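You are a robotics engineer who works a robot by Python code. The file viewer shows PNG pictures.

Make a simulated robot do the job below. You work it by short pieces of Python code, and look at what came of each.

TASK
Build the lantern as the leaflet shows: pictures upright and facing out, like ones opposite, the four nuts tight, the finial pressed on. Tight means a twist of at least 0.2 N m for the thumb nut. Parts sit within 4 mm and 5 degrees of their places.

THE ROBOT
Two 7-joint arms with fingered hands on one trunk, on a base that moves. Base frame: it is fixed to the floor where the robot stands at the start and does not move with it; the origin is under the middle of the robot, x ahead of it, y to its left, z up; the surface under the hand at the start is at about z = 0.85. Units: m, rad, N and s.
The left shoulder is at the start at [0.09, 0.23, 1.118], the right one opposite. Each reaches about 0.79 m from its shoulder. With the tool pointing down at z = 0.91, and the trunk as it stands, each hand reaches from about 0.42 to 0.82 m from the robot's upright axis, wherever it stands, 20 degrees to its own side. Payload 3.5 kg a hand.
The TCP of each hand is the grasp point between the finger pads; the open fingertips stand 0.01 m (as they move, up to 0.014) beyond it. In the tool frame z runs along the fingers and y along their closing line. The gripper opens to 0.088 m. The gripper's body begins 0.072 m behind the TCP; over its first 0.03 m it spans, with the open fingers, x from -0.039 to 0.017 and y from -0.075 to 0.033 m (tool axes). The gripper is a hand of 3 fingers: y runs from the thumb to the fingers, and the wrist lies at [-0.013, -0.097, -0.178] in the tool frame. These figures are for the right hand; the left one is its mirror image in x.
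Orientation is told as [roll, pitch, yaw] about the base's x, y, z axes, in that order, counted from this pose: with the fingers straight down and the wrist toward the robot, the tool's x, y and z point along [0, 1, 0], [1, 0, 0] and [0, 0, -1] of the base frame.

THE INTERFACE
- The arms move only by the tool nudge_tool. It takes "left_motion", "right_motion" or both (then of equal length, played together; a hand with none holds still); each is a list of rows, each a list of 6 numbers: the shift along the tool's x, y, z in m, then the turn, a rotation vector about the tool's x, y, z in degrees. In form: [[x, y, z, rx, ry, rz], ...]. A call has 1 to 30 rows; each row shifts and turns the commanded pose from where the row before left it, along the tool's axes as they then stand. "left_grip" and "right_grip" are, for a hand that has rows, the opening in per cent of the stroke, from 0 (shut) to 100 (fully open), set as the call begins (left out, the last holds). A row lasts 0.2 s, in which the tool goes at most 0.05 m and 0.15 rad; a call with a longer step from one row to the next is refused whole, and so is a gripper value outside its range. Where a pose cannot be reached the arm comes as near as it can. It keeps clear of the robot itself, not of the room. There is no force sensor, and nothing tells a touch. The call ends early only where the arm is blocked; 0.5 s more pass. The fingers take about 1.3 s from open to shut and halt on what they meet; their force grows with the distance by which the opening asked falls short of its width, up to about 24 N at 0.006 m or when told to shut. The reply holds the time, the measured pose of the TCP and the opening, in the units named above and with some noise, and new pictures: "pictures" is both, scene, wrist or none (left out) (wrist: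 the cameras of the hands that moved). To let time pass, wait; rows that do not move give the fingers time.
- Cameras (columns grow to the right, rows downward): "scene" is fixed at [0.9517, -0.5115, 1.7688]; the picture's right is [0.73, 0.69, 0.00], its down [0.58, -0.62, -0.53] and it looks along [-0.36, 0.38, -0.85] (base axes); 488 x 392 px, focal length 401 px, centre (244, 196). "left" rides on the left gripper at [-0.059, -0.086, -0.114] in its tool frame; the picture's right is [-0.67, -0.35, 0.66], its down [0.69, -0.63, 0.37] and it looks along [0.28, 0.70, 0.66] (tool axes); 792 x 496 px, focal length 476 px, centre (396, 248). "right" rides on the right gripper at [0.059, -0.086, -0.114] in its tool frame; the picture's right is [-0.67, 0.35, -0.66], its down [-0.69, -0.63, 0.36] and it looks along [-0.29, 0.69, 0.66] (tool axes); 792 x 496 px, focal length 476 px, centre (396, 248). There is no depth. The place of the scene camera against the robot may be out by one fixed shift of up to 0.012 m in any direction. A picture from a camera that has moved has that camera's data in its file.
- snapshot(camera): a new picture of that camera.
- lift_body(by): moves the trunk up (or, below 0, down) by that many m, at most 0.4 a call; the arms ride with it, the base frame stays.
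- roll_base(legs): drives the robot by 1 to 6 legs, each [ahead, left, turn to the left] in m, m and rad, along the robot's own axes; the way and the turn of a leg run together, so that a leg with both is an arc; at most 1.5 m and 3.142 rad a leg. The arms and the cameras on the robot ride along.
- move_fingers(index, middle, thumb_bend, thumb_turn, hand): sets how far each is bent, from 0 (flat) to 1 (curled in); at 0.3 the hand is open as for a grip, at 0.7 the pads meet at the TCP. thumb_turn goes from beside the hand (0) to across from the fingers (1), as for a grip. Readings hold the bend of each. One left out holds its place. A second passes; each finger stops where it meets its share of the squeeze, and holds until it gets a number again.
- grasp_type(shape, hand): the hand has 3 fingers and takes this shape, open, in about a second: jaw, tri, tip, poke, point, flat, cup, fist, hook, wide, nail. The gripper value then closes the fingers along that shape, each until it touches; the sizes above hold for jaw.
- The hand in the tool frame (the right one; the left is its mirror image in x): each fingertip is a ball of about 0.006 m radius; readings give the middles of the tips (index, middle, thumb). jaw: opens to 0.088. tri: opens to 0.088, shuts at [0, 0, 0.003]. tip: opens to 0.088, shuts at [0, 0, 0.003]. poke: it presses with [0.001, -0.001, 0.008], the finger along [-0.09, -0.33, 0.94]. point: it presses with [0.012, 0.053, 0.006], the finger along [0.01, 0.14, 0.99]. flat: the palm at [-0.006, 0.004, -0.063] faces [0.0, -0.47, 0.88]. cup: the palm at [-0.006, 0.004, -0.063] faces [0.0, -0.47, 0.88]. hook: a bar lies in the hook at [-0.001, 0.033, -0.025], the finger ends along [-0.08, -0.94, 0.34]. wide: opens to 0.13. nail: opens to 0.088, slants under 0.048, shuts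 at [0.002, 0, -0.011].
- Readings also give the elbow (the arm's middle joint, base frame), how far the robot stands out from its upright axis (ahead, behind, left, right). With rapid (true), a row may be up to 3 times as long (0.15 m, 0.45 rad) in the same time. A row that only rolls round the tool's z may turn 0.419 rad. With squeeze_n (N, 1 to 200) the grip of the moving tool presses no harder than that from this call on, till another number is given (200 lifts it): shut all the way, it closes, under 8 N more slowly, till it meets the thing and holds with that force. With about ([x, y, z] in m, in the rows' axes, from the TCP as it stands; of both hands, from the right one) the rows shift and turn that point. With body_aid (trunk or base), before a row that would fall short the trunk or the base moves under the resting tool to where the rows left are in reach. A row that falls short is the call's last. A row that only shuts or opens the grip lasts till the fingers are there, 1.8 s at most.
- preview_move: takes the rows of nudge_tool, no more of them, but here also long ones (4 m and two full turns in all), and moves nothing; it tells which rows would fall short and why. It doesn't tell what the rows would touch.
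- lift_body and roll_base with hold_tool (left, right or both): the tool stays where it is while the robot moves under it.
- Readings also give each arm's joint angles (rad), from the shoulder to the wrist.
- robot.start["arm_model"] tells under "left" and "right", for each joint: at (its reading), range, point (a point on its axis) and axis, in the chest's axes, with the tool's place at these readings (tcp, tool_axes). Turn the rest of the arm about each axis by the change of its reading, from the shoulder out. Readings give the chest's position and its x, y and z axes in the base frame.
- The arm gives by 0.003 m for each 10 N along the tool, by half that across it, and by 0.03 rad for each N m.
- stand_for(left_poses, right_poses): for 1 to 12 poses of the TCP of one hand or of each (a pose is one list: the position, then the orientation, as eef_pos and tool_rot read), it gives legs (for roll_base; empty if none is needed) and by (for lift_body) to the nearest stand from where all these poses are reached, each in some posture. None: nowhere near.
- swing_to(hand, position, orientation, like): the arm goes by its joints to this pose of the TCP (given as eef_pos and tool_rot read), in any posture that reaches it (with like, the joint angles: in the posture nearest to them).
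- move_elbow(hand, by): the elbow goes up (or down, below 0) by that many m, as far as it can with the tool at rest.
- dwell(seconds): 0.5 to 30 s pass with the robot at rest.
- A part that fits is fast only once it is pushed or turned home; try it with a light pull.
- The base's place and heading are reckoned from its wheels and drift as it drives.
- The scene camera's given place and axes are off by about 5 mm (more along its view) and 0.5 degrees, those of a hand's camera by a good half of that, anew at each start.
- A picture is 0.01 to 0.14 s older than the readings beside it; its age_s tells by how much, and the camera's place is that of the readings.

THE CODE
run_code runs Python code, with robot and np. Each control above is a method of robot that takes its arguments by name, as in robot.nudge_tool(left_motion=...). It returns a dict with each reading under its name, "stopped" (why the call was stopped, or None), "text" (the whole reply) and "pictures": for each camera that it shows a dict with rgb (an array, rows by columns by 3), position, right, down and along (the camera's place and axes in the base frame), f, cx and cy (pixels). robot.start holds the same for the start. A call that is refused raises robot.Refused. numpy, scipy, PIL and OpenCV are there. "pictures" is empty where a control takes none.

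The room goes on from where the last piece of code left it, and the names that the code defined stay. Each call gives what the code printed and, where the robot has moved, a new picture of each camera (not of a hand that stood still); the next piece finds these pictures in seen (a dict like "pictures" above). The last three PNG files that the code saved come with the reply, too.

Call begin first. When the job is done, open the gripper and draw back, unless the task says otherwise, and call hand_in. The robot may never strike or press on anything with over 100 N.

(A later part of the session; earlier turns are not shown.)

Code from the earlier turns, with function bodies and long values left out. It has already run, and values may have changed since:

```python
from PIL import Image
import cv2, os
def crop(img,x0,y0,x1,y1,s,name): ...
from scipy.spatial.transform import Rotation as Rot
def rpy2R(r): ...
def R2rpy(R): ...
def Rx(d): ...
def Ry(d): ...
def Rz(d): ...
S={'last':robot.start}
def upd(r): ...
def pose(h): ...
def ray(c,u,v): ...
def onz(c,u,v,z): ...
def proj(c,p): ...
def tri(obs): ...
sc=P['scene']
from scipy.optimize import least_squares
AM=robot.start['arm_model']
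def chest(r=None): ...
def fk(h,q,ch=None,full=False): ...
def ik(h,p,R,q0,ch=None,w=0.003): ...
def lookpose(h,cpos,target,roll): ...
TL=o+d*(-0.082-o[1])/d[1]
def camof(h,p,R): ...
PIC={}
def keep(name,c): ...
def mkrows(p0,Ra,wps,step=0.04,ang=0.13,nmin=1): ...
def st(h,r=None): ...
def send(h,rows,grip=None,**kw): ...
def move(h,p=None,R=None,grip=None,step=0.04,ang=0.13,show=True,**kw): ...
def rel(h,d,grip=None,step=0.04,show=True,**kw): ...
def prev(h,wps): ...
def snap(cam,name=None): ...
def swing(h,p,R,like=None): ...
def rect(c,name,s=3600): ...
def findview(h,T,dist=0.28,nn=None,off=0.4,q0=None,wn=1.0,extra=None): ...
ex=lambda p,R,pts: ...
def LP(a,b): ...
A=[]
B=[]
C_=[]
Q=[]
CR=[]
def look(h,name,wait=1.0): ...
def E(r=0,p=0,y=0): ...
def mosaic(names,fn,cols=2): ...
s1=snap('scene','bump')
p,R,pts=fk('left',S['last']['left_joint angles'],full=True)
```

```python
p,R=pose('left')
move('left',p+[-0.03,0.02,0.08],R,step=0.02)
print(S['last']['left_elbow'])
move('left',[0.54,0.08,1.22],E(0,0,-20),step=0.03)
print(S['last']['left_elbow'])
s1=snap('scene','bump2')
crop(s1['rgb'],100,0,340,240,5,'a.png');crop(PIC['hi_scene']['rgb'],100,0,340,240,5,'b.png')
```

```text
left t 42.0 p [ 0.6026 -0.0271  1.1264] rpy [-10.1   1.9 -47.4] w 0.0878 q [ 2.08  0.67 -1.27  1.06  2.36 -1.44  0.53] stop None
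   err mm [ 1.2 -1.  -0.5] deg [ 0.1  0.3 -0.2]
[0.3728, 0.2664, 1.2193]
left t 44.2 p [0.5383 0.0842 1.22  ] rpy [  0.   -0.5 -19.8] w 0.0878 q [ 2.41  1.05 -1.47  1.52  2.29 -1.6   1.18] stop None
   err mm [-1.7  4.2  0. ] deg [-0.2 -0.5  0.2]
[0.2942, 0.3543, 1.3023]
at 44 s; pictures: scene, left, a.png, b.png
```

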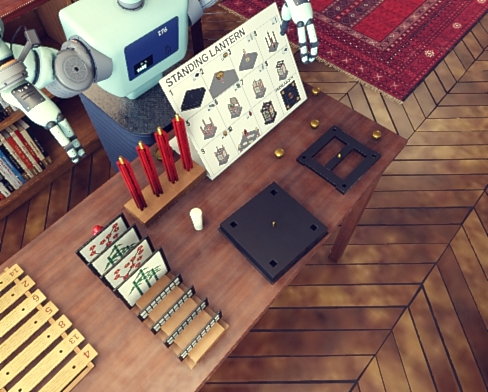

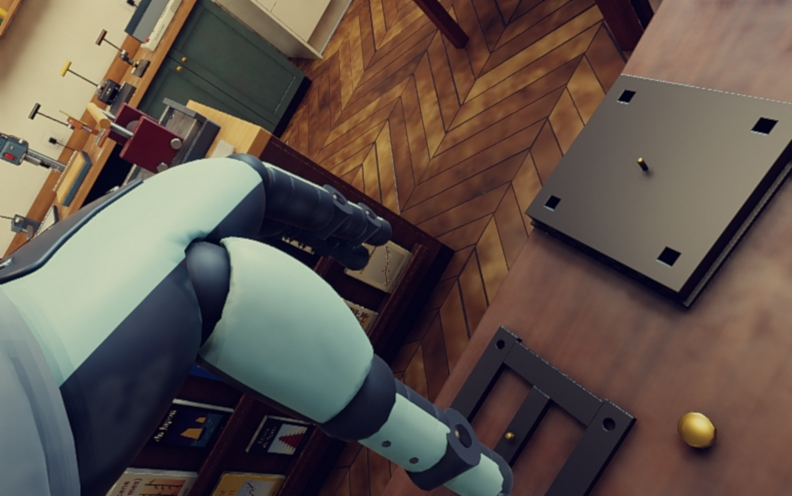

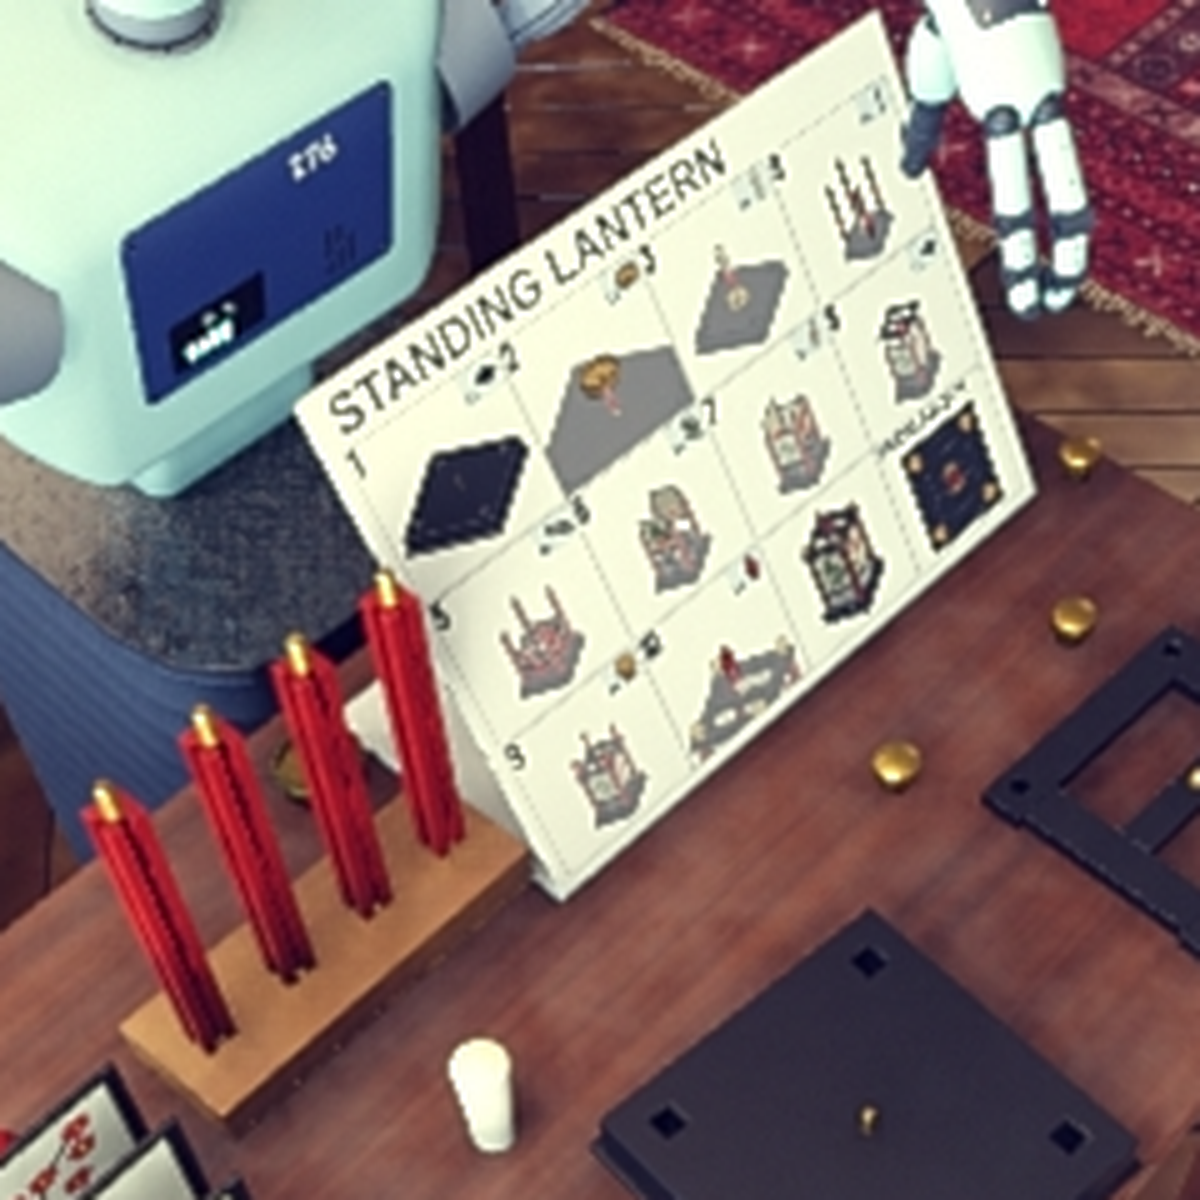

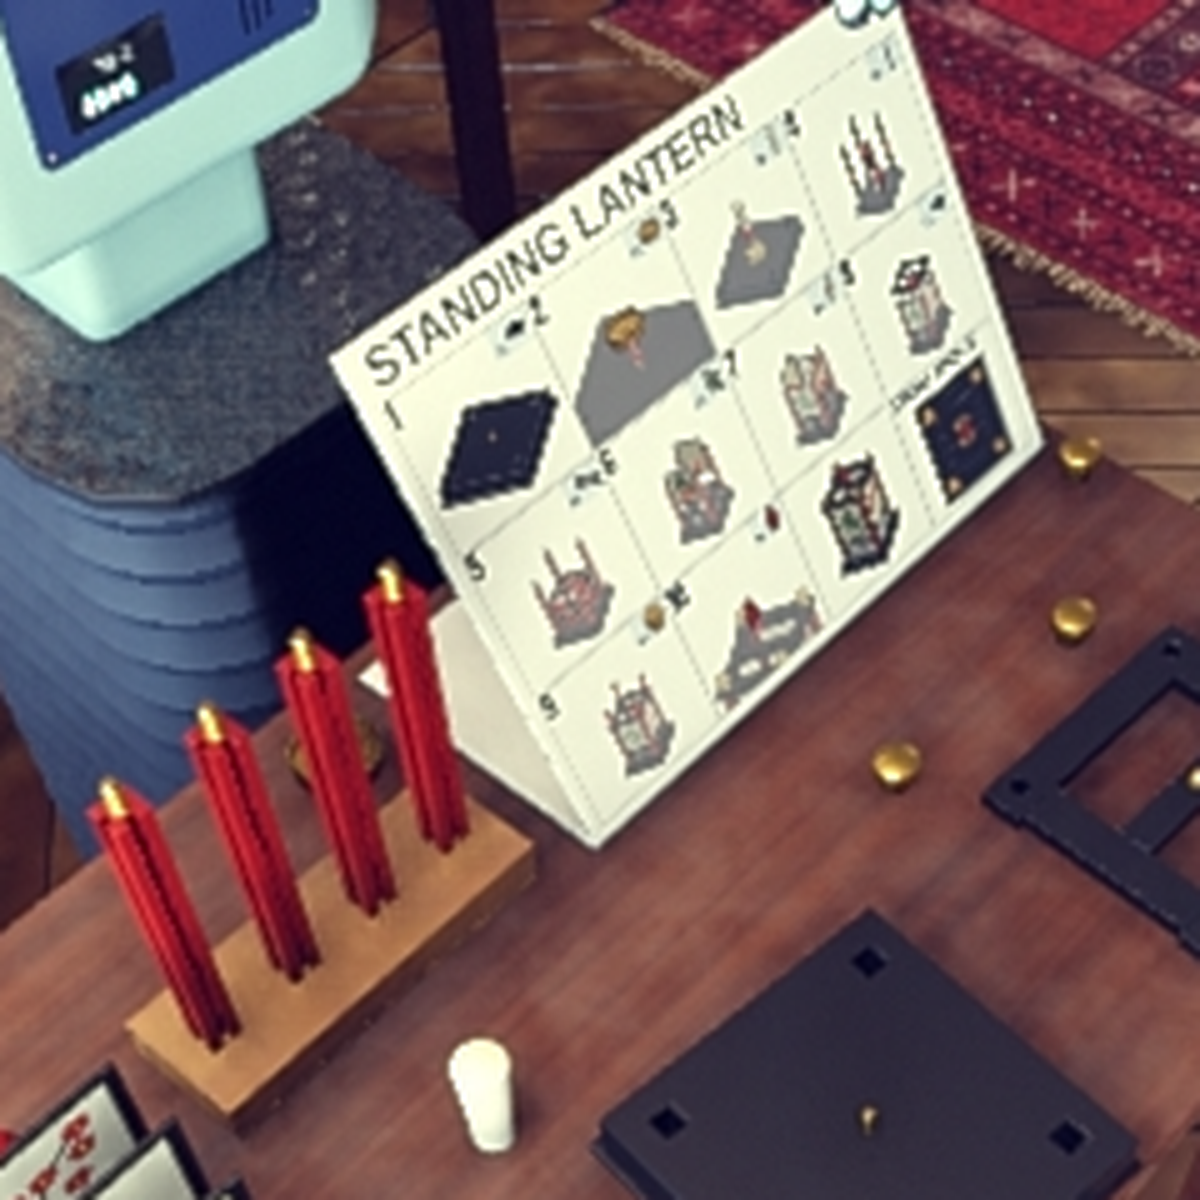

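```python
def rod(a,t):
    K=np.array([[0,-a[2],a[1]],[a[2],0,-a[0]],[-a[1],a[0],0]]);return np.eye(3)+np.sin(t)*K+(1-np.cos(t))*K@K
AMn={h:dict(ax=np.array(AM[h]['axis'])/np.linalg.norm(AM[h]['axis'],axis=1)[:,None],pt=np.array(AM[h]['point']),at=np.array(AM[h]['at']),tcp=np.array(AM[h]['tcp']),TA=Rot.from_matrix(np.array(AM[h]['tool_axes']).T).as_matrix(),rg=np.array(AM[h]['range'])) for h in AM}
def fkj(h,q,ch):
    m=AMn[h];R=ch[1].copy();t=ch[0].copy();pts=np.zeros((7,3));axs=np.zeros((7,3))
    for i in range(7):
        p=m['pt'][i];pts[i]=R@p+t;axs[i]=R@m['ax'][i]
        R=R@rod(m['ax'][i],q[i]-m['at'][i]);t=pts[i]-R@p
    p=R@m['tcp']+t
    J=np.vstack([np.cross(axs,p-pts).T,0.3*axs.T])
    return p,R@m['TA'],pts,J
def logR(R):
    v=np.array([R[2,1]-R[1,2],R[0,2]-R[2,0],R[1,0]-R[0,1]])/2;s=np.linalg.norm(v);c=(np.trace(R)-1)/2
    return v*(np.arctan2(s,c)/s) if s>1e-9 else v
def ikj(h,p,R,q,ch,it=25,mar=0.01):
    q=q.copy();rg=AMn[h]['rg']
    for k in range(it):
        pp,RR,pts,J=fkj(h,q,ch);e=np.r_[p-pp,0.3*logR(R@RR.T)]
        if e@e<1e-8:break
        free=np.ones(7)
        for _ in range(3):
            Jf=J*free;dq=Jf.T@np.linalg.solve(Jf@Jf.T+1e-4*np.eye(6),e)
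            bad=((q+dq>rg[:,1]-mar)&(dq>0)&(q>rg[:,1]-mar-1e-3))|((q+dq<rg[:,0]+mar)&(dq<0)&(q<rg[:,0]+mar+1e-3))
            if not bad.any():break
            free[bad]=0
        mx=np.abs(dq).max()
        if mx>0.3:dq*=0.3/mx
        q=np.clip(q+dq,rg[:,0]+mar,rg[:,1]-mar)
    pp,RR,pts,J=fkj(h,q,ch);e=np.r_[p-pp,0.3*logR(R@RR.T)]
    return q,np.linalg.norm(e),pts
def seg(a,b,n): return np.linspace(a,b,n)
def quad(a,b,c_,n=14,m=14): return np.array([a+(b-a)*i+(c_-a)*j for i in np.linspace(0,1,n) for j in np.linspace(0,1,m)])
BL2=onz(sc,100+562/5,900/5,0.85);BR2=onz(sc,100+1037/5,490/5,0.85)
BL1=onz(sc,100+598/5,852/5,0.85);BR1=onz(sc,100+1047/5,441/5,0.85)
print('leaflet shift',BL2-BL1,BR2-BR1)
OBS={'leaflet':quad(BL2,BR2,TL+BL2-BL1,30,20),'posts':np.vstack([seg([0.40,y,0.88],[0.40,y,1.09],15) for y in (-0.31,-0.26,-0.21,-0.155)]),
     'panels':np.vstack([quad(np.array([x,-0.49,0.86]),np.array([x,-0.35,0.86]),np.array([x,-0.49,1.0]),8,8) for x in (0.42,0.47,0.52,0.57)])}
def capd(a,b,X):
    d=b-a;t=np.clip((X-a)@d/(d@d+1e-12),0,1);return np.linalg.norm(X-a-t[:,None]*d,axis=1).min()
def caps(h,pts,p,R,hand=True):
    m=1 if h=='right' else -1
    T=lambda x,y,z:p+R@np.array([m*x,y,z])
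    C=[('upper',pts[1],pts[3],0.058),('fore',pts[3],pts[5],0.052),('wrist',pts[5],pts[6],0.05),('cuff',pts[6],T(-0.013,-0.055,-0.125),0.042),('cam',T(0.059,-0.086,-0.114),T(0.03,-0.11,-0.17),0.022)]
    if hand: C+=[('palm',T(-0.011,-0.04,-0.095),T(-0.011,0.005,-0.085),0.032)]
    return C
def clear(h,pts,p,R,skip=()):
    best=(9,None,None)
    for nm,a,b,r in caps(h,pts,p,R):
        for k,X in OBS.items():
            if k in skip: continue
            d=capd(a,b,X)-r
            if d<best[0]:best=(round(d,3),nm,k)
        d=min(a[2],b[2])-r-0.85
        if d<best[0]:best=(round(d,3),nm,'table')
    return best
def simpath(h,wps,q=None,ch=None,skip=(),start=None):
    ch=ch or chest();q=np.array(S['last'][h+'_joint angles']) if q is None else q
    p,R=start or pose(h);worst=(9,None,None);emax=0
    for p1,R1 in wps:
        p1=np.asarray(p1,float);rv=Rot.from_matrix(R.T@R1).as_rotvec();n=int(max(1,np.linalg.norm(p1-p)/0.02,np.linalg.norm(rv)/0.1))
        for i in range(1,n+1):
            pi=p+(p1-p)*i/n;Ri=R@Rot.from_rotvec(rv*i/n).as_matrix()
            q,e,pts=ikj(h,pi,Ri,q,ch);emax=max(emax,e);worst=min(worst,clear(h,pts,pi,Ri,skip),key=lambda a:a[0])
        p,R=p1,R1
    return worst,round(emax,4),q
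class Unsafe(Exception):pass
def go(h,p=None,R=None,margin=0.02,skip=(),chunk=5,step=0.035,ang=0.13,grip=None,show=True,**kw):
    p0,Ra=pose(h);p=p0 if p is None else np.asarray(p,float);R=Ra if R is None else R
    rows=mkrows(p0,Ra,[(p,R)],step,ang)
    r=robot.preview_move(**{h+'_motion':mkrows(p0,Ra,[(p,R)],4,3.2)})
    if 'every row is in reach' not in r['text']: raise Unsafe(r['text'].split('\n')[0])
    for i in range(0,len(rows),chunk):
        w,e,q=simpath(h,[(p,R)],skip=skip)
        if w[0]<margin: raise Unsafe('clearance %s'%(w,))
        r=send(h,rows[i:i+chunk],grip if i==0 else None,**kw)
        if r['stopped']: st(h);raise Unsafe(r['stopped'])
    if show:
        p1,R1=pose(h);st(h);print('   err mm',((p1-p)*1000).round(1),'deg',np.degrees(logR(R1@R.T)).round(1),'clear',w)
    return r
qb=np.array([1.965,0.552,-1.311,0.949,2.267,-1.29,0.403]);p,R,pts,J=fkj('left',qb,chest());print(clear('left',pts,p,R))
for p,e in [([0.36,-0.30,1.17],(0,10,0)),([0.38,-0.22,1.16],(0,20,0)),([0.42,-0.28,1.15],(0,20,60))]:
    print(simpath('right',[(p,E(*e))]));prev('right',[(p,E(*e))])
```

```text
leaflet shift [ 0.0086 -0.0366  0.    ] [ 0.0228 -0.039   0.    ]
(np.float64(-0.011), 'upper', 'leaflet')
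((np.float64(0.132), 'palm', 'posts'), np.float64(0.0), array([ 0.7439,  2.4652, -0.0221,  2.0556,  2.7716, -1.4765,  0.9526]))
every row is in reach
right fingertips at the last pose, as now bent (base frame): [[0.407, -0.294, 1.161], [0.408, -0.308, 1.16], [0.31, -0.299, 1.18]]
((np.float64(0.118), 'palm', 'posts'), np.float64(0.0001), array([ 0.1264,  2.4789,  0.6289,  1.898 ,  2.8523, -1.6446,  1.2387]))
every row is in reach
right fingertips at the last pose, as now bent (base frame): [[0.425, -0.214, 1.143], [0.426, -0.228, 1.142], [0.332, -0.219, 1.178]]
((np.float64(0.114), 'palm', 'posts'), np.float64(0.0001), array([-0.8553,  2.2669,  1.6418,  1.6277,  2.8523, -2.0099,  0.3429]))
every row is in reach
right fingertips at the last pose, as now bent (base frame): [[0.438, -0.237, 1.133], [0.45, -0.244, 1.132], [0.396, -0.32, 1.168]]
at 44 s; pictures: scene
```

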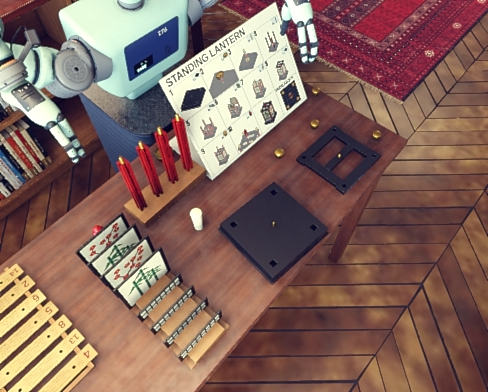

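```python
go('right',[0.36,-0.30,1.17],E(0,10,0));look('right','R1')
go('right',[0.38,-0.22,1.16],E(0,20,0));look('right','R2')
go('right',[0.42,-0.28,1.15],E(0,20,60));look('right','R3')
go('right',[0.36,-0.24,1.16],E(0,28,40));look('right','R4')
mosaic(['R1','R2','R3','R4'],'a.png')
```

```text
right t 45.6 p [ 0.3606 -0.3006  1.1697] rpy [-0.1 10.1 -0.2] w 0.0878 q [ 0.74  2.3   0.11  2.06  2.72 -1.66  1.16] stop None
   err mm [ 0.6 -0.6 -0.3] deg [-0.1  0.1 -0.2] clear (np.float64(0.132), 'palm', 'posts')
right t 47.6 p [ 0.3797 -0.2186  1.1601] rpy [-0.4 20.1  0. ] w 0.0878 q [ 0.15  2.49  0.61  1.9   2.87 -1.65  1.24] stop None
   err mm [-0.3  1.4  0.1] deg [-0.4  0.1  0.1] clear (np.float64(0.118), 'palm', 'posts')
right t 51.9 p [ 0.4202 -0.278   1.1531] rpy [ 0.2 19.7 59.7] w 0.0878 q [-0.88  2.27  1.7   1.63  2.86 -2.04  0.38] stop None
   err mm [0.2 2.  3.1] deg [ 0.3 -0.  -0.4] clear (np.float64(0.114), 'palm', 'posts')
Traceback (most recent call last):
  File "code19", line 5, in <module>
    go('right',[0.36,-0.24,1.16],E(0,28,40));look('right','R4')
    ~~^^^^^^^^^^^^^^^^^^^^^^^^^^^^^^^^^^^^^^
  File "code18", line 72, in go
    if 'every row is in reach' not in r['text']: raise Unsafe(r['text'].split('\n')[0])
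                                                 ^^^^^^^^^^^^^^^^^^^^^^^^^^^^^^^^^^^^^^
Unsafe: right hand would fall short: row 1 (row 1: joint 5 at its end (1 is at the shoulder); short by 0.047 m and 0.244 rad; another posture of the arm reaches the last pose; with body_aid the robot looks for a place from which the rows are in reach)
at 53 s; pictures: scene, right
```

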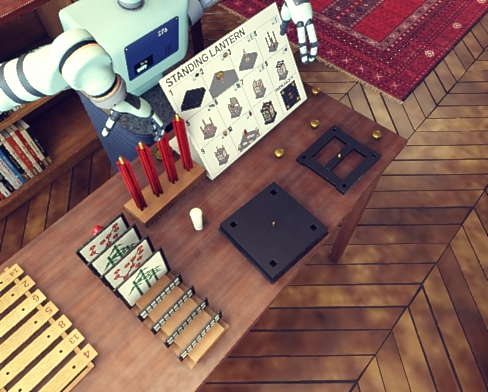

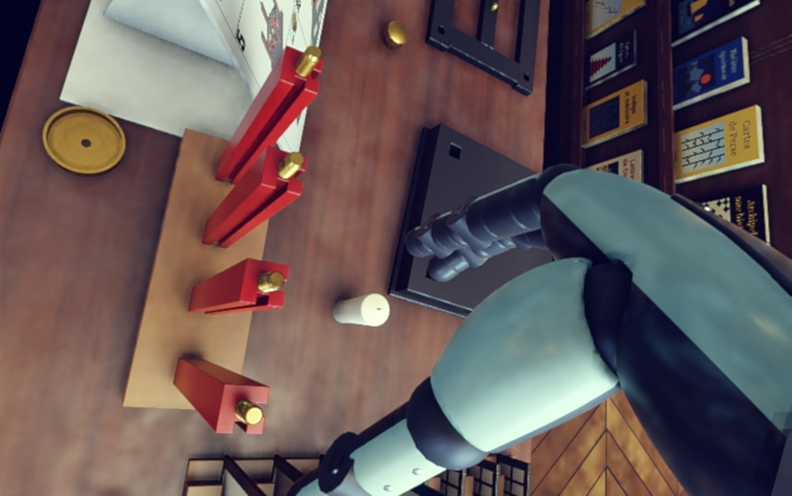

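```python
mosaic(['R1','R2','R3'],'a.png')
crop(PIC['R3']['rgb'],30,20,350,460,3.2,'b.png')
```

```text
at 53 s; pictures: a.png, b.png
```

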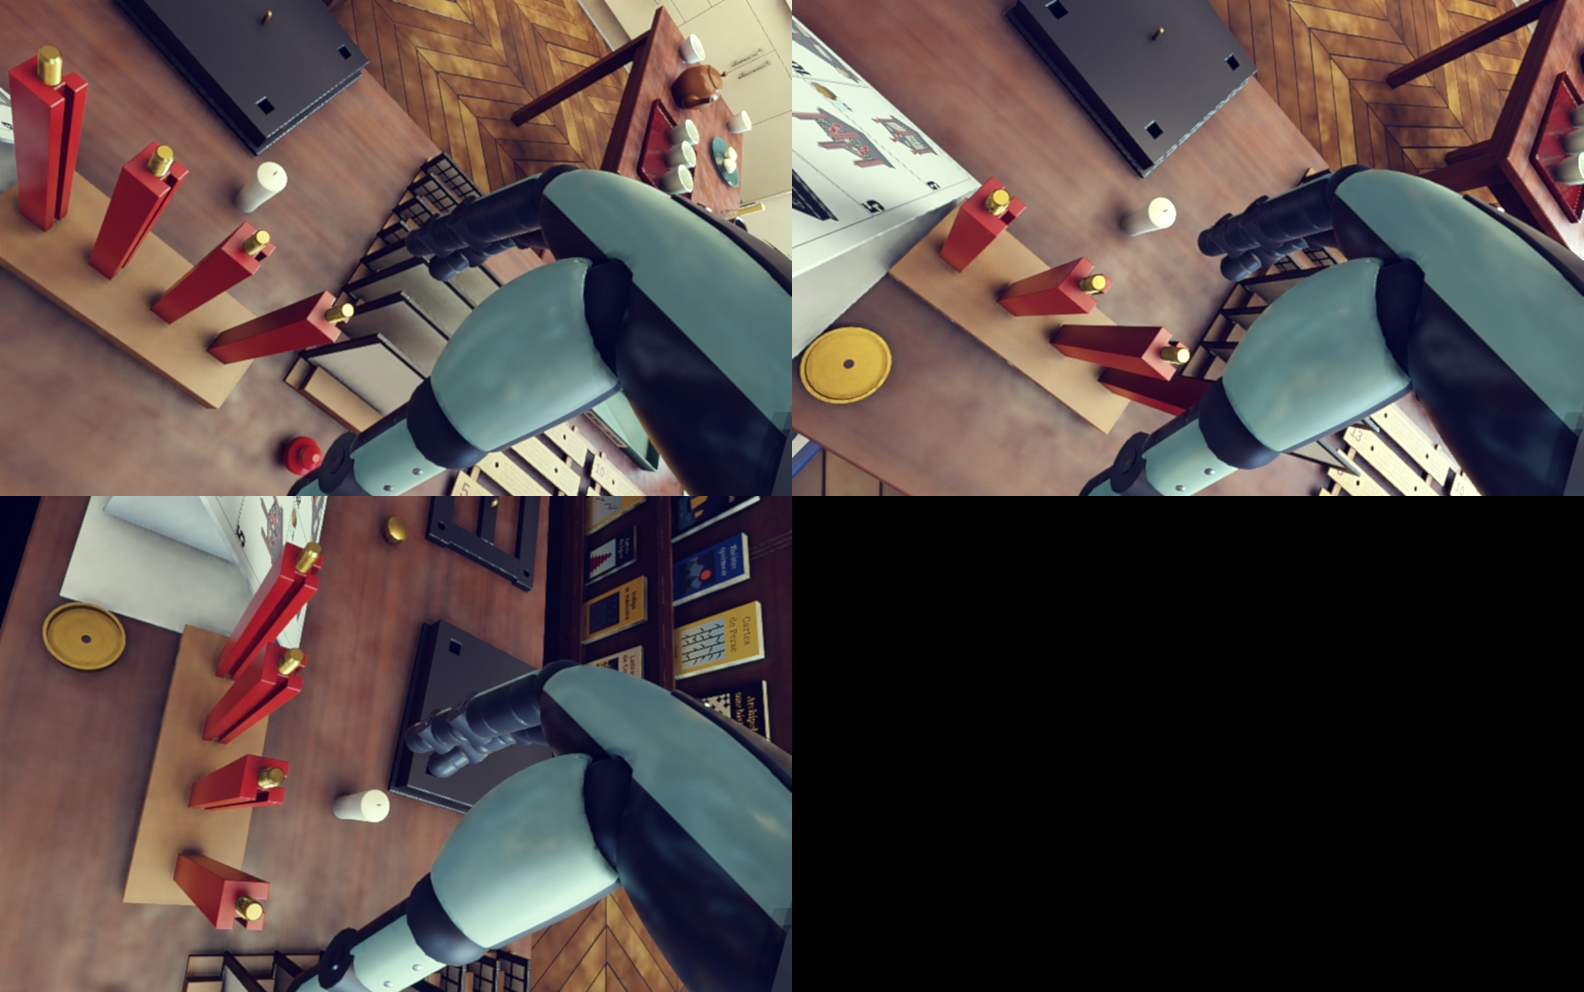

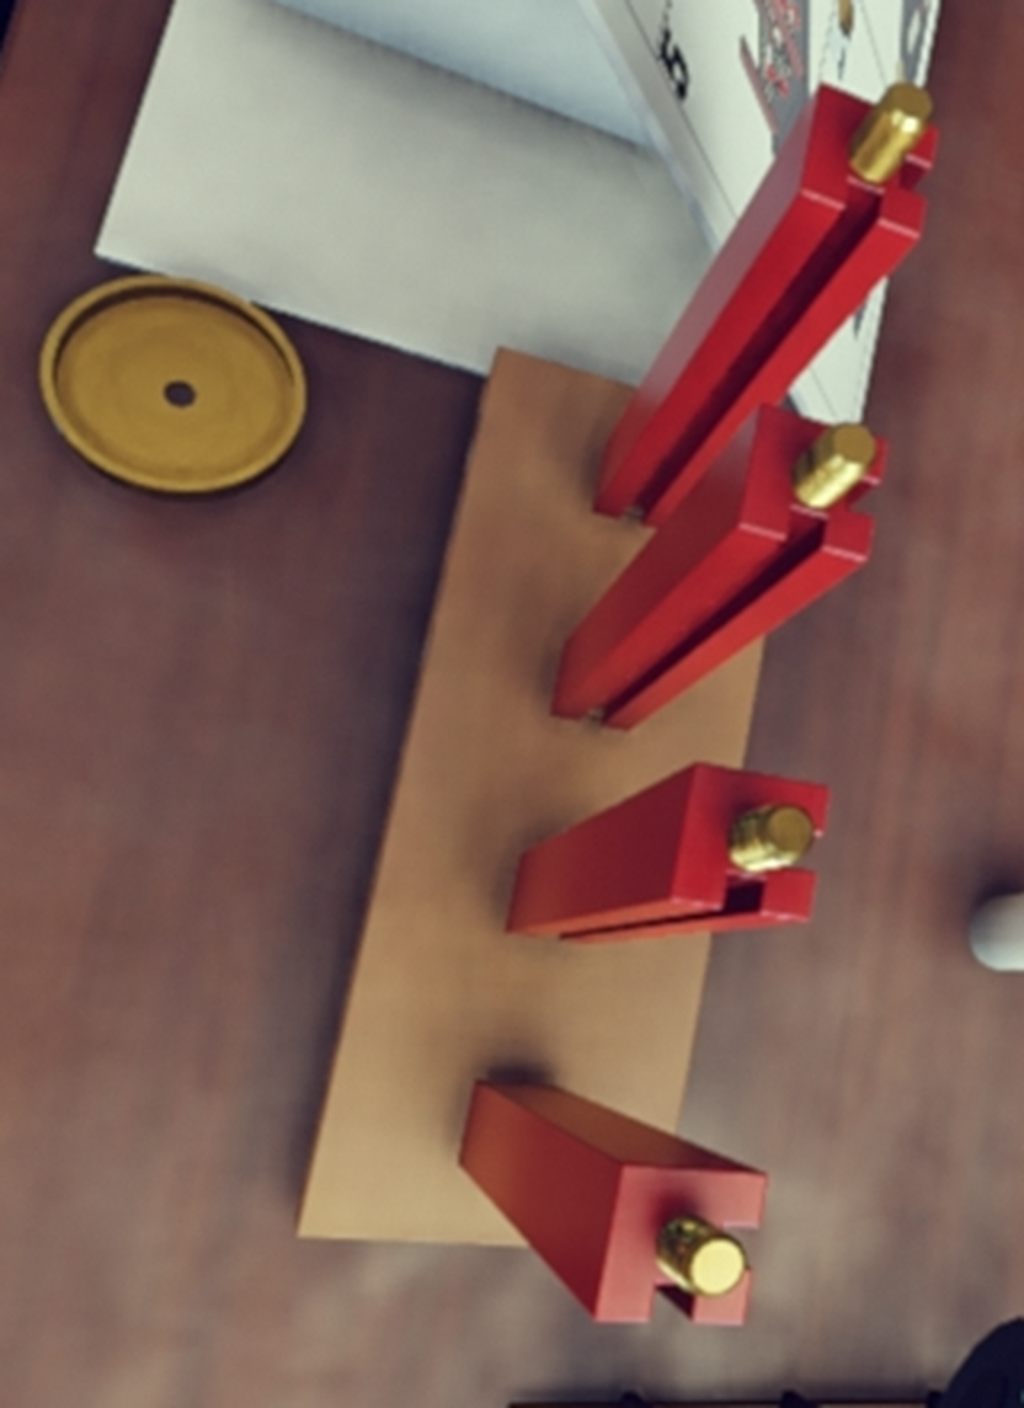

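```python
for k in ['L0','L1','L5','L7','R1','R2','R3']:
    c=PIC[k];print(k,c['tR'].T@(c['position']-c['tp']),c['tR'].T@c['along'],c['tR'].T@c['right'])
hm=np.ones((496,792),np.uint8)*255
cv2.fillPoly(hm,[np.array([(0,240),(130,165),(250,142),(330,180),(402,220),(395,280),(385,350),(470,400),(525,470),(525,496),(0,496)])],0)
MASK={'left':hm,'right':np.roll(hm[:,::-1],10,axis=0).copy()}
MASK['right'][:12]=255;MASK['right'][400:,280:]=0
sift=cv2.SIFT_create(nfeatures=4000,contrastThreshold=0.015)
def feats(c):
    if 'kp' not in c:
        g=cv2.cvtColor(np.asarray(c['rgb'],dtype=np.uint8),cv2.COLOR_RGB2GRAY)
        kp,de=sift.detectAndCompute(g,MASK[c['hand']]);c['kp']=np.array([k.pt for k in kp]);c['de']=de
    return c['kp'],c['de']
def rays(c,uv):
    d=c['along']+np.outer((uv[:,0]-c['cx'])/c['f'],c['right'])+np.outer((uv[:,1]-c['cy'])/c['f'],c['down'])
    return d/np.linalg.norm(d,axis=1)[:,None]
def epi(a,b,ua,ub):
    da=rays(a,ua);db=rays(b,ub);t=b['position']-a['position'];t=t/np.linalg.norm(t)
    na=np.cross(t,da);nb=np.cross(t,db)
    return 475.6*np.einsum('ij,ij->i',na,db)/np.sqrt((na**2).sum(1)+(nb**2).sum(1))
def match(a,b,thr=12):
    ka,da=feats(a);kb,db=feats(b)
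    m=cv2.BFMatcher().knnMatch(da,db,k=2);g=[(x.queryIdx,x.trainIdx) for x,y in m if x.distance<0.7*y.distance]
    if not g: return np.zeros((0,2)),np.zeros((0,2))
    g=np.array(g);ua=ka[g[:,0]];ub=kb[g[:,1]];ok=np.abs(epi(a,b,ua,ub))<thr
    return ua[ok],ub[ok]
names=['L%d'%i for i in range(8)]+['R1','R2','R3']
MM={}
for i,a in enumerate(names):
    for b in names[i+1:]:
        ua,ub=match(PIC[a],PIC[b])
        if len(ua)>=8: MM[a,b]=(ua,ub);e=epi(PIC[a],PIC[b],ua,ub);print(a,b,len(ua),np.median(e).round(2),np.median(np.abs(e-np.median(e))).round(2))
```

```text
L0 [-0.0595 -0.085  -0.1137] [0.2833 0.6928 0.6631] [-0.6713 -0.3506  0.6531]
L1 [-0.0582 -0.0848 -0.1127] [0.2851 0.6952 0.6598] [-0.6692 -0.3484  0.6562]
L5 [-0.0572 -0.0862 -0.1137] [0.2837 0.6965 0.659 ] [-0.6708 -0.347   0.6555]
L7 [-0.059  -0.0862 -0.1143] [0.2844 0.6938 0.6616] [-0.6689 -0.3508  0.6554]
R1 [ 0.0589 -0.0862 -0.1136] [-0.2872  0.6939  0.6604] [-0.6704  0.3467 -0.656 ]
R2 [ 0.0582 -0.0854 -0.1159] [-0.2861  0.6944  0.6602] [-0.6696  0.3478 -0.6562]
R3 [ 0.0578 -0.0858 -0.1131] [-0.2833  0.6953  0.6605] [-0.6683  0.3508 -0.6561]
L0 L1 17 1.5 0.6
L1 L2 44 0.27 0.64
L1 L3 13 -2.69 0.59
L1 L4 16 -3.89 0.55
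L1 R3 31 -0.17 0.11
L2 L3 20 -0.51 0.25
L2 L6 107 0.32 0.13
L2 R3 35 0.36 0.19
L3 L4 8 -1.83 0.24
L3 L5 102 0.42 0.12
L3 L7 56 -0.32 0.18
L3 R1 17 -0.94 0.07
L3 R2 26 -0.74 0.19
L4 L7 28 0.24 0.57
L5 L7 103 -0.89 0.19
L5 R1 52 -1.74 0.3
L5 R2 50 -1.38 0.11
L6 R1 37 -1.13 0.14
L6 R2 27 -0.92 0.18
L6 R3 25 0.25 0.23
L7 R1 23 -0.52 0.29
L7 R2 22 -0.12 0.1
R1 R2 117 -0.33 0.14
R1 R3 18 4.03 0.43
R2 R3 14 2.57 2.15
at 53 s; pictures: none, as the robot has not moved
```

```python
HE={'left':np.zeros(6),'right':np.zeros(6)}
def corr(c,he=None):
    if 'hand' not in c: return c
    x=(he or HE)[c['hand']]
    Rc=np.array([c['right'],c['down'],c['along']]).T;U,_,Vt=np.linalg.svd(Rc);Rc=U@Vt
    R2=Rc@Rot.from_rotvec(x[3:6]).as_matrix()
    d=dict(c);d.update(position=c['position']+Rc@x[:3],right=R2[:,0],down=R2[:,1],along=R2[:,2]);d.pop('hand');d['h']=c['hand'];return d
def fitHE(MM):
    def f(x):
        he={'left':x[:6],'right':x[6:]};CC={k:corr(PIC[k],he) for k in set(sum(map(list,MM.keys()),[]))}
        return np.concatenate([epi(CC[a],CC[b],ua,ub)*min(1,np.sqrt(30/len(ua))) for (a,b),(ua,ub) in MM.items()]+[x*np.array([100,100,100,60,60,60]*2)])
    s=least_squares(f,np.zeros(12),loss='cauchy',f_scale=0.4,x_scale=0.003)
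    cov=np.linalg.inv(s.jac.T@s.jac)*0.3**2
    print('x',(s.x*1000).round(2));print('sd',(np.sqrt(np.diag(cov))*1000).round(2))
    he={'left':s.x[:6],'right':s.x[6:]}
    for (a,b),(ua,ub) in MM.items():
        e=epi(corr(PIC[a],he),corr(PIC[b],he),ua,ub);print(a,b,len(ua),np.median(e).round(2),np.median(np.abs(e)).round(2),end=' | ')
    return he
he=fitHE(MM)
```

```text
x [ 1.93  2.77 -3.24  4.46  0.3  -0.25 -5.86 -0.84  2.37  5.72  2.29  6.98]
sd [0.31 0.27 0.2  0.67 0.71 0.51 0.43 0.41 0.58 0.73 0.75 0.52]
L0 L1 17 -0.16 1.25 | L1 L2 44 -0.24 0.4 | L1 L3 13 0.21 0.58 | L1 L4 16 -0.07 0.43 | L1 R3 31 -0.31 0.33 | L2 L3 20 0.17 0.26 | L2 L6 107 0.3 0.33 | L2 R3 35 0.1 0.25 | L3 L4 8 -0.2 0.28 | L3 L5 102 0.5 0.52 | L3 L7 56 -0.11 0.25 | L3 R1 17 -0.13 0.23 | L3 R2 26 0.35 0.35 | L4 L7 28 0.01 0.28 | L5 L7 103 -0.67 0.7 | L5 R1 52 -0.38 0.71 | L5 R2 50 -0.22 0.24 | L6 R1 37 0.02 0.13 | L6 R2 27 0.19 0.23 | L6 R3 25 0.22 0.37 | L7 R1 23 -0.2 0.42 | L7 R2 22 0.42 0.42 | R1 R2 117 -0.28 0.29 | R1 R3 18 -0.04 0.58 | R2 R3 14 -0.71 1.79 |
at 53 s; pictures: none, as the robot has not moved
```

```python
def und(uv,k):
    d=(uv-[396,248])/475.6;r2=(d**2).sum(1,keepdims=True);return d*(1+k[0]+k[1]*r2)*475.6+[396+k[2]*475.6,248+k[3]*475.6]
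def f(x,ret=False):
    he={'left':x[:6],'right':x[6:12]};K={'left':x[12:16],'right':x[16:20]};CC={k:corr(PIC[k],he) for k in names}
    out=[epi(CC[a],CC[b],und(ua,K[PIC[a]['hand']]),und(ub,K[PIC[b]['hand']]))*(1 if ret else min(1,np.sqrt(30/len(ua)))) for (a,b),(ua,ub) in MM.items()]
    if ret:return out
    return np.concatenate(out+[x*np.array([100,100,100,60,60,60]*2+[10,3,100,100]*2)])
s=least_squares(f,np.zeros(20),loss='cauchy',f_scale=0.4,x_scale=0.003)
print((s.x*1000).round(2),s.cost);print(np.sqrt(np.diag(np.linalg.inv(s.jac.T@s.jac)))*300)
for k,e in zip(MM,f(s.x,True)): print(k,np.median(e).round(2),np.median(np.abs(e)).round(2),end=' | ')
x0=np.r_[he['left'],he['right'],np.zeros(8)];print('\ncost before',0.5*0.16*np.log1p(f(x0)**2/0.16).sum())
# alternative: camera pose from TCP reading
NOM={}
for h in ['left','right']:
    cs=[PIC[k] for k in names if PIC[k]['hand']==h]
    NOM[h]=(np.mean([c['tR'].T@(c['position']-c['tp']) for c in cs],0),Rot.from_matrix([c['tR'].T@np.array([c['right'],c['down'],c['along']]).T for c in cs]).mean().as_matrix())
    print(NOM[h])
sav={k:PIC[k] for k in names}
for k in names:
    c=dict(PIC[k]);t,Rm=NOM[c['hand']];Rc=c['tR']@Rm;c.update(position=c['tp']+c['tR']@t,right=Rc[:,0],down=Rc[:,1],along=Rc[:,2]);PIC[k]=c
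s2=least_squares(f,np.zeros(20),loss='cauchy',f_scale=0.4,x_scale=0.003);print('from TCP',s2.cost)
PIC.update(sav)
```

```text
[ 2.38  3.51  0.12 -3.55  6.6  -0.31 -8.54 -1.47  5.84  4.32 -2.38  3.23  9.57  0.55 -9.19 -9.7   4.24  2.06 10.3  -1.62] 69.31127075457402
[0.511  0.3641 0.5239 1.2412 1.5337 0.5496 0.6156 0.7076 1.5697 1.757  2.735  0.9301 1.3427 1.5355 1.5233 1.3819 2.4182 2.5992 3.2194 1.8542]
('L0', 'L1') -0.21 0.71 | ('L1', 'L2') -0.17 0.26 | ('L1', 'L3') 0.03 0.67 | ('L1', 'L4') -0.11 0.35 | ('L1', 'R3') -0.19 0.21 | ('L2', 'L3') 0.33 0.43 | ('L2', 'L6') 0.41 0.45 | ('L2', 'R3') -0.01 0.16 | ('L3', 'L4') 0.06 0.23 | ('L3', 'L5') 0.42 0.46 | ('L3', 'L7') -0.07 0.17 | ('L3', 'R1') -0.1 0.25 | ('L3', 'R2') 0.29 0.29 | ('L4', 'L7') 0.09 0.37 | ('L5', 'L7') -0.41 0.51 | ('L5', 'R1') -0.32 0.62 | ('L5', 'R2') -0.23 0.23 | ('L6', 'R1') 0.04 0.12 | ('L6', 'R2') 0.16 0.22 | ('L6', 'R3') 0.23 0.37 | ('L7', 'R1') -0.0 0.38 | ('L7', 'R2') 0.29 0.29 | ('R1', 'R2') -0.03 0.13 | ('R1', 'R3') 0.01 0.49 | ('R2', 'R3') -0.6 1.55 | 
cost before 72.71115037168029
(array([-0.0581, -0.0856, -0.1137]), array([[-0.6701,  0.6855,  0.2846],
       [-0.3489, -0.6293,  0.6944],
       [ 0.6551,  0.366 ,  0.6609]]))
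(array([ 0.0583, -0.0858, -0.1142]), array([[-0.6694, -0.6858, -0.2856],
       [ 0.3485, -0.6294,  0.6945],
       [-0.656 ,  0.3654,  0.6604]]))
from TCP 67.49031805525563
at 53 s; pictures: none, as the robot has not moved
```

```python
def blend(c,w=0.5):
    c=dict(c);t,Rm=NOM[c['hand']];Ra=c['tR']@Rm;Rb=Rot.from_matrix(np.array([c['right'],c['down'],c['along']]).T).as_matrix()
    Rc=Rb@Rot.from_rotvec(w*logR(Rb.T@Ra)).as_matrix()
    c.update(position=(1-w)*c['position']+w*(c['tp']+c['tR']@t),right=Rc[:,0],down=Rc[:,1],along=Rc[:,2]);return c
for w in [0,0.25,0.5,0.75,1]:
    for k in names: PIC[k]=blend(sav[k],w)
    s2=least_squares(lambda x:f(np.r_[x,np.zeros(8)]),np.zeros(12),loss='cauchy',f_scale=0.4,x_scale=0.003);print(w,s2.cost,(s2.x*1000).round(1))
PIC.update(sav)
r=robot.nudge_tool(right_motion=[[0,0,0,0,0,0]],pictures='wrist');upd(r)
for i in range(5):
    r=upd(robot.nudge_tool(right_motion=[[0,0,0,0,0,0]]*2,pictures='wrist'));c=r['pictures']['right'];p,R=pose('right')
    print(p,r['right_tool_rot'],c['position'],R.T@(c['position']-p),snap('right')['position'])
```

```text
0 72.71115037165978 [ 1.9  2.8 -3.2  4.5  0.3 -0.3 -5.9 -0.8  2.4  5.7  2.3  7. ]
0.25 65.89222447185901 [ 1.2  2.3 -3.8  2.8  0.3 -0.6 -5.2 -1.4  2.3  5.6  1.6  6.1]
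0.5 64.5290168534785 [ 0.9  1.7 -4.   1.3  0.3 -0.1 -3.9 -1.6  1.1  5.6  0.1  5.4]
0.75 65.78610248848057 [ 1.5  0.9 -4.6 -0.9 -1.7 -1.2 -5.2 -0.7  1.1  6.6  1.2  3.3]
1 68.68937817764501 [ 2.3  0.5 -5.2 -2.6 -4.  -2.7 -5.2 -0.5  0.2  8.1  1.4  1.4]
[ 0.42   -0.2778  1.1533] [0.003, 0.344, 1.042] [ 0.3489 -0.2854  1.2889] [ 0.0579 -0.0857 -0.1132] [ 0.3489 -0.2854  1.2889]
[ 0.42   -0.2778  1.1533] [0.003, 0.344, 1.042] [ 0.3489 -0.2854  1.2889] [ 0.0579 -0.0857 -0.1132] [ 0.3489 -0.2854  1.2889]
[ 0.42   -0.2778  1.1533] [0.003, 0.344, 1.042] [ 0.3489 -0.2854  1.2889] [ 0.0579 -0.0857 -0.1132] [ 0.3489 -0.2854  1.2889]
[ 0.42   -0.2778  1.1533] [0.003, 0.344, 1.042] [ 0.3489 -0.2854  1.2889] [ 0.0579 -0.0857 -0.1132] [ 0.3489 -0.2854  1.2889]
[ 0.42   -0.2778  1.1533] [0.003, 0.344, 1.042] [ 0.3489 -0.2854  1.2889] [ 0.0579 -0.0857 -0.1132] [ 0.3489 -0.2854  1.2889]
at 56 s; pictures: scene
```

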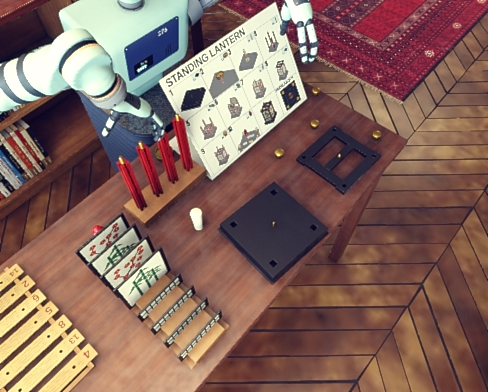

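```python
HE={'left':np.array([0.9,1.7,-4.0,1.3,0.3,-0.1])/1000,'right':np.array([-3.9,-1.6,1.1,5.6,0.1,5.4])/1000}
def cam(k):
    c=PIC[k] if isinstance(k,str) else k
    return corr(blend(c)) if 'hand' in c else c
def T3(*obs):
    p,e=tri([(cam(k),u,v) for k,u,v in obs]);print(p,[list(map(float,x)) for x in e]);return p
print('shelf',onz(sc,0,655/3,0),onz(sc,200/3,520/3,0),onz(sc,300/3,445/3,0),'leg',onz(sc,597/3,130/3,0.1))
print('dish hole');T3(('R2',849-792,363.5),('R3',30+180/3.2,20+393/3.2))
print('studs')
T3(('R1',48,51),('R2',999-792,196),('R3',30+910/3.2,20+100/3.2))
T3(('R1',164,152),('R2',1099-792,283),('R3',30+853/3.2,20+443/3.2))
T3(('R1',262,237),('R2',1183-792,355),('R3',30+790/3.2,20+828/3.2))
T3(('R1',347,309),('R3',30+717/3.2,20+1267/3.2))
print('hole NR');T3(('R1',265,105),('R2',1154-792,129),('L7',1406-792,706-496),('L5',1457-792,90),('L4',324,47))
print('hole FR');T3(('R1',344,52),('R2',1233-792,61),('L7',1227-792,704-496),('L5',1271-792,112),('L6',632,591-496))
print('hole NL');T3(('R2',1058-792,9),('L7',1365-792,919-496),('L5',1395-792,310),('L4',385,163),('R3',455,648-496),('L6',571,910-496))
print('hole FL');T3(('L5',1214-792,272),('L6',467,734-496),('L3',1262-792,568-496))
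print('spike');T3(('L5',1309-792,182),('L6',595,728-496),('L7',1273-792,782-496),('R2',1162-792,31),('R1',268,14))
print('candle top');T3(('R1',272,176),('R2',1162-792,212),('R3',375,805-496),('L7',1549-792,585-496))
print('table edge',onz(cam('R2'),0,425,0.85),onz(cam('R2'),128,496,0.85))
print('stand corner',onz(cam('R3'),30+95/3.2,20+250/3.2,0.856))
crop(PIC['hi_scene']['rgb'],0,0,244,260,5,'a.png')
```

```text
shelf [-0.6027 -0.6471  0.    ] [-0.5946 -0.261   0.    ] [-0.6046 -0.0357  0.    ] leg [-0.7588  0.8855  0.1   ]
dish hole
[ 0.2893 -0.1475  0.855 ] [[0.3, -0.4], [-0.4, -0.1]]
studs
[ 0.3945 -0.1459  1.0879] [[0.2, 1.4], [0.9, -1.1], [-0.4, -0.9]]
[ 0.3953 -0.2015  1.0895] [[0.6, 0.5], [0.4, -1.0], [-1.0, -0.6]]
[ 0.3971 -0.2559  1.0891] [[0.5, -0.0], [0.1, -0.6], [-1.0, -0.3]]
[ 0.3997 -0.3109  1.0874] [[0.1, 0.5], [0.6, -0.5]]
hole NR
[ 0.6079 -0.1876  0.886 ] [[0.3, -0.3], [0.4, -0.7], [0.8, -0.9], [1.5, -1.2], [1.0, 1.3]]
hole FR
[ 0.7486 -0.1994  0.8846] [[0.7, -0.4], [-0.0, 0.2], [-0.1, 0.2], [0.4, -0.2], [-0.0, 1.0]]
hole NL
[ 0.6196 -0.0492  0.8843] [[0.0, -0.5], [-0.1, -0.0], [0.7, -0.9], [0.4, 0.7], [0.4, -0.2], [1.3, 0.4]]
hole FL
[ 0.7589 -0.06    0.8857] [[0.0, -1.2], [-0.7, 0.4], [0.4, 0.6]]
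spike
[ 0.6853 -0.1246  0.8981] [[1.2, -0.0], [-0.2, -0.8], [0.1, 0.1], [-1.0, -0.9], [1.1, 0.3]]
candle top
[ 0.5321 -0.2408  0.9181] [[-0.0, 0.3], [-0.0, -0.5], [0.6, 0.6], [1.6, 0.4]]
table edge [ 0.238  -0.1507  0.85  ] [ 0.2438 -0.254   0.85  ]
stand corner [ 0.2647 -0.1187  0.856 ]
at 56 s; pictures: a.png
```

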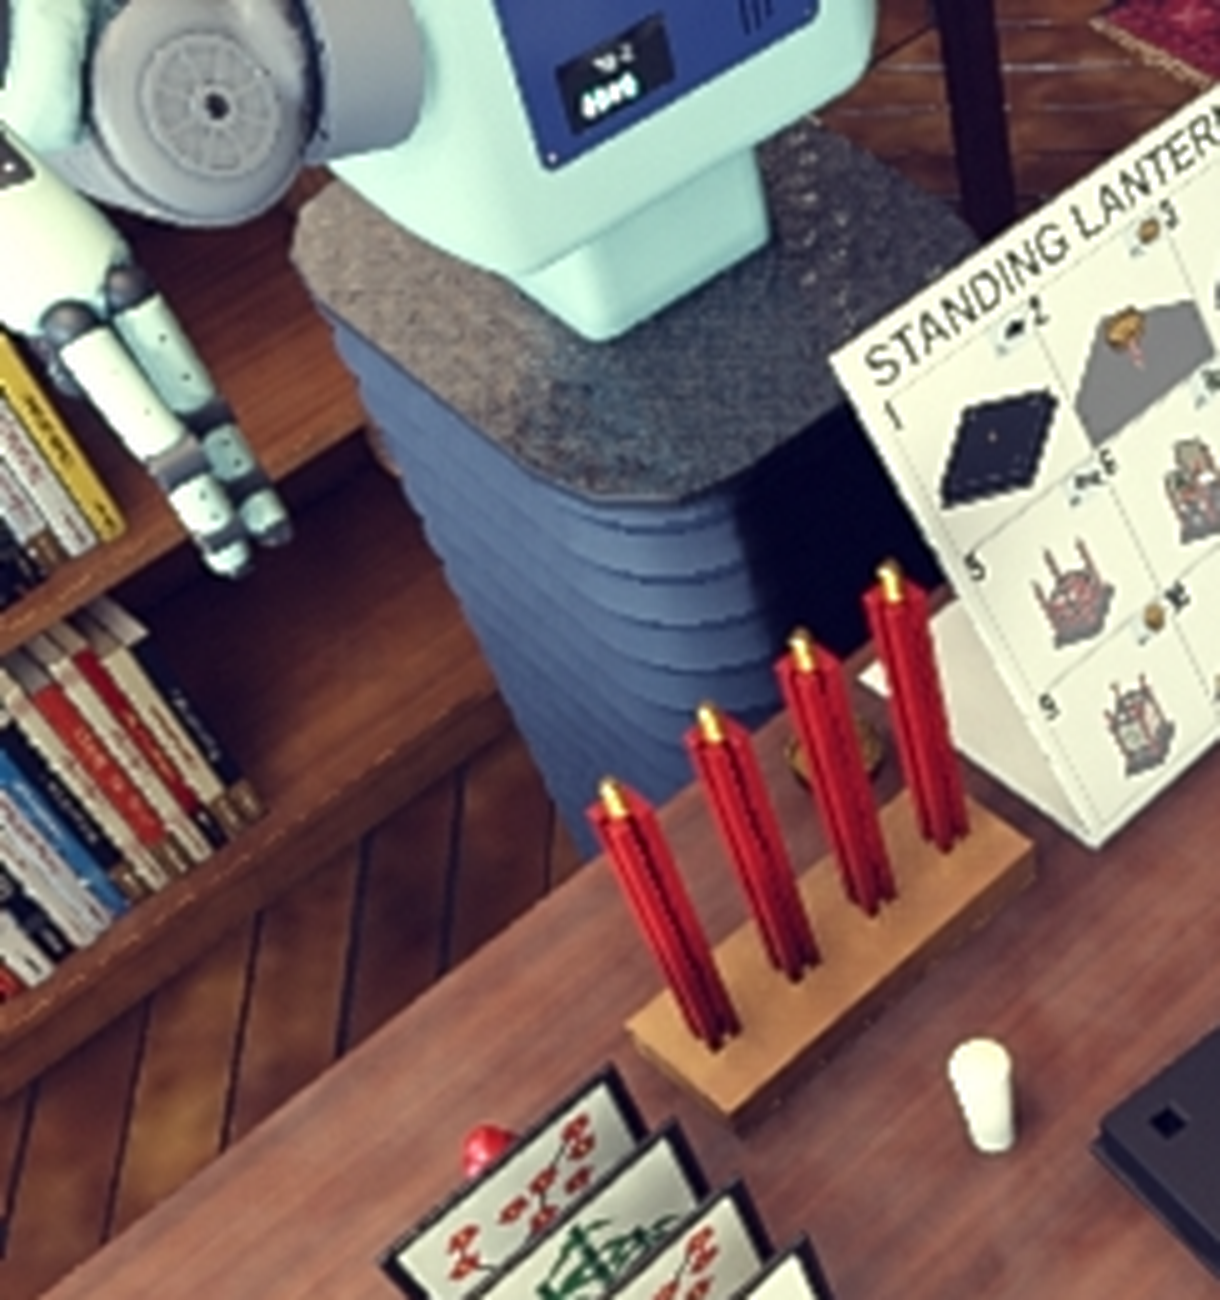

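```python
OBS['posts']=np.vstack([seg([x,y,0.88],[x,y,1.09],15) for x,y in ((0.3945,-0.146),(0.3953,-0.2015),(0.397,-0.256),(0.3997,-0.311))])
go('right',[0.44,-0.36,1.18],E(0,10,30))
go('right',[0.43,-0.38,1.21],E(0,0,0))
r=upd(robot.roll_base(legs=[[-0.17,0,0]]));print(r['text'])
TLn=onz(sc,100+295/5,407/5,1.106);TRn=onz(sc,100+877/5,12/5,1.106);TLo=onz(sc,100+330/5,357/5,1.106);print(TLn,TRn,TLo)
```

```text
right t 57.1 p [ 0.4408 -0.362   1.1793] rpy [ 0.2  9.9 30.3] w 0.0878 q [-0.81  2.1   1.63  1.54  2.68 -1.94  0.58] stop None
   err mm [ 0.8 -2.  -0.7] deg [0.2 0.  0.3] clear (np.float64(0.127), 'palm', 'posts')
right t 58.6 p [ 0.4297 -0.3796  1.212 ] rpy [-0.2  0.1 -0.1] w 0.0878 q [-0.64  2.    1.61  1.7   2.42 -1.96  1.15] stop None
   err mm [-0.3  0.4  2. ] deg [-0.2  0.1 -0.1] clear (np.float64(0.165), 'palm', 'posts')
t: 60.6
left_eef_pos: [0.3648, 0.0855, 1.2208]
left_tool_rot: [0.003, -0.008, -0.343]
left_grip_width: 0.0878
left_shape: jaw
left_bend: [0.3, 0.3, 0.3, 0.97]
left_fingertips: [[-0.0049, 0.0497, 0.0024], [0.0086, 0.05, 0.003], [0.0, -0.0501, 0.0009]]
left_joint angles: [2.409, 1.049, -1.473, 1.517, 2.29, -1.604, 1.175]
left_elbow: [0.119, 0.3501, 1.3033]
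right_eef_pos: [0.2586, -0.3769, 1.2113]
right_tool_rot: [-0.003, -0.004, 0.003]
right_grip_width: 0.0878
right_shape: jaw
right_bend: [0.3, 0.3, 0.3, 0.97]
right_fingertips: [[0.0057, 0.0487, 0.0021], [-0.0095, 0.0503, 0.0032], [-0.0003, -0.0498, 0.0016]]
right_joint angles: [-0.646, 1.998, 1.613, 1.712, 2.407, -1.953, 1.145]
right_elbow: [-0.0421, -0.5028, 1.2192]
trunk travel left (down, up): [-0.173, 0.281]
robot x, y, heading: [-0.1746, -0.002, 0.001]
stands out: [0.603, 0.24, 0.42, 0.575]
chest position: [-0.1363, -0.0003, 1.093]
chest axes: [[0.9777, 0.0026, -0.2098], [-0.0024, 1.0, 0.001], [0.2098, -0.0004, 0.9777]]
[ 0.3045 -0.117   1.106 ] [0.2993 0.3096 1.106 ] [ 0.2904 -0.083   1.106 ]
at 61 s; pictures: scene, right, left
```

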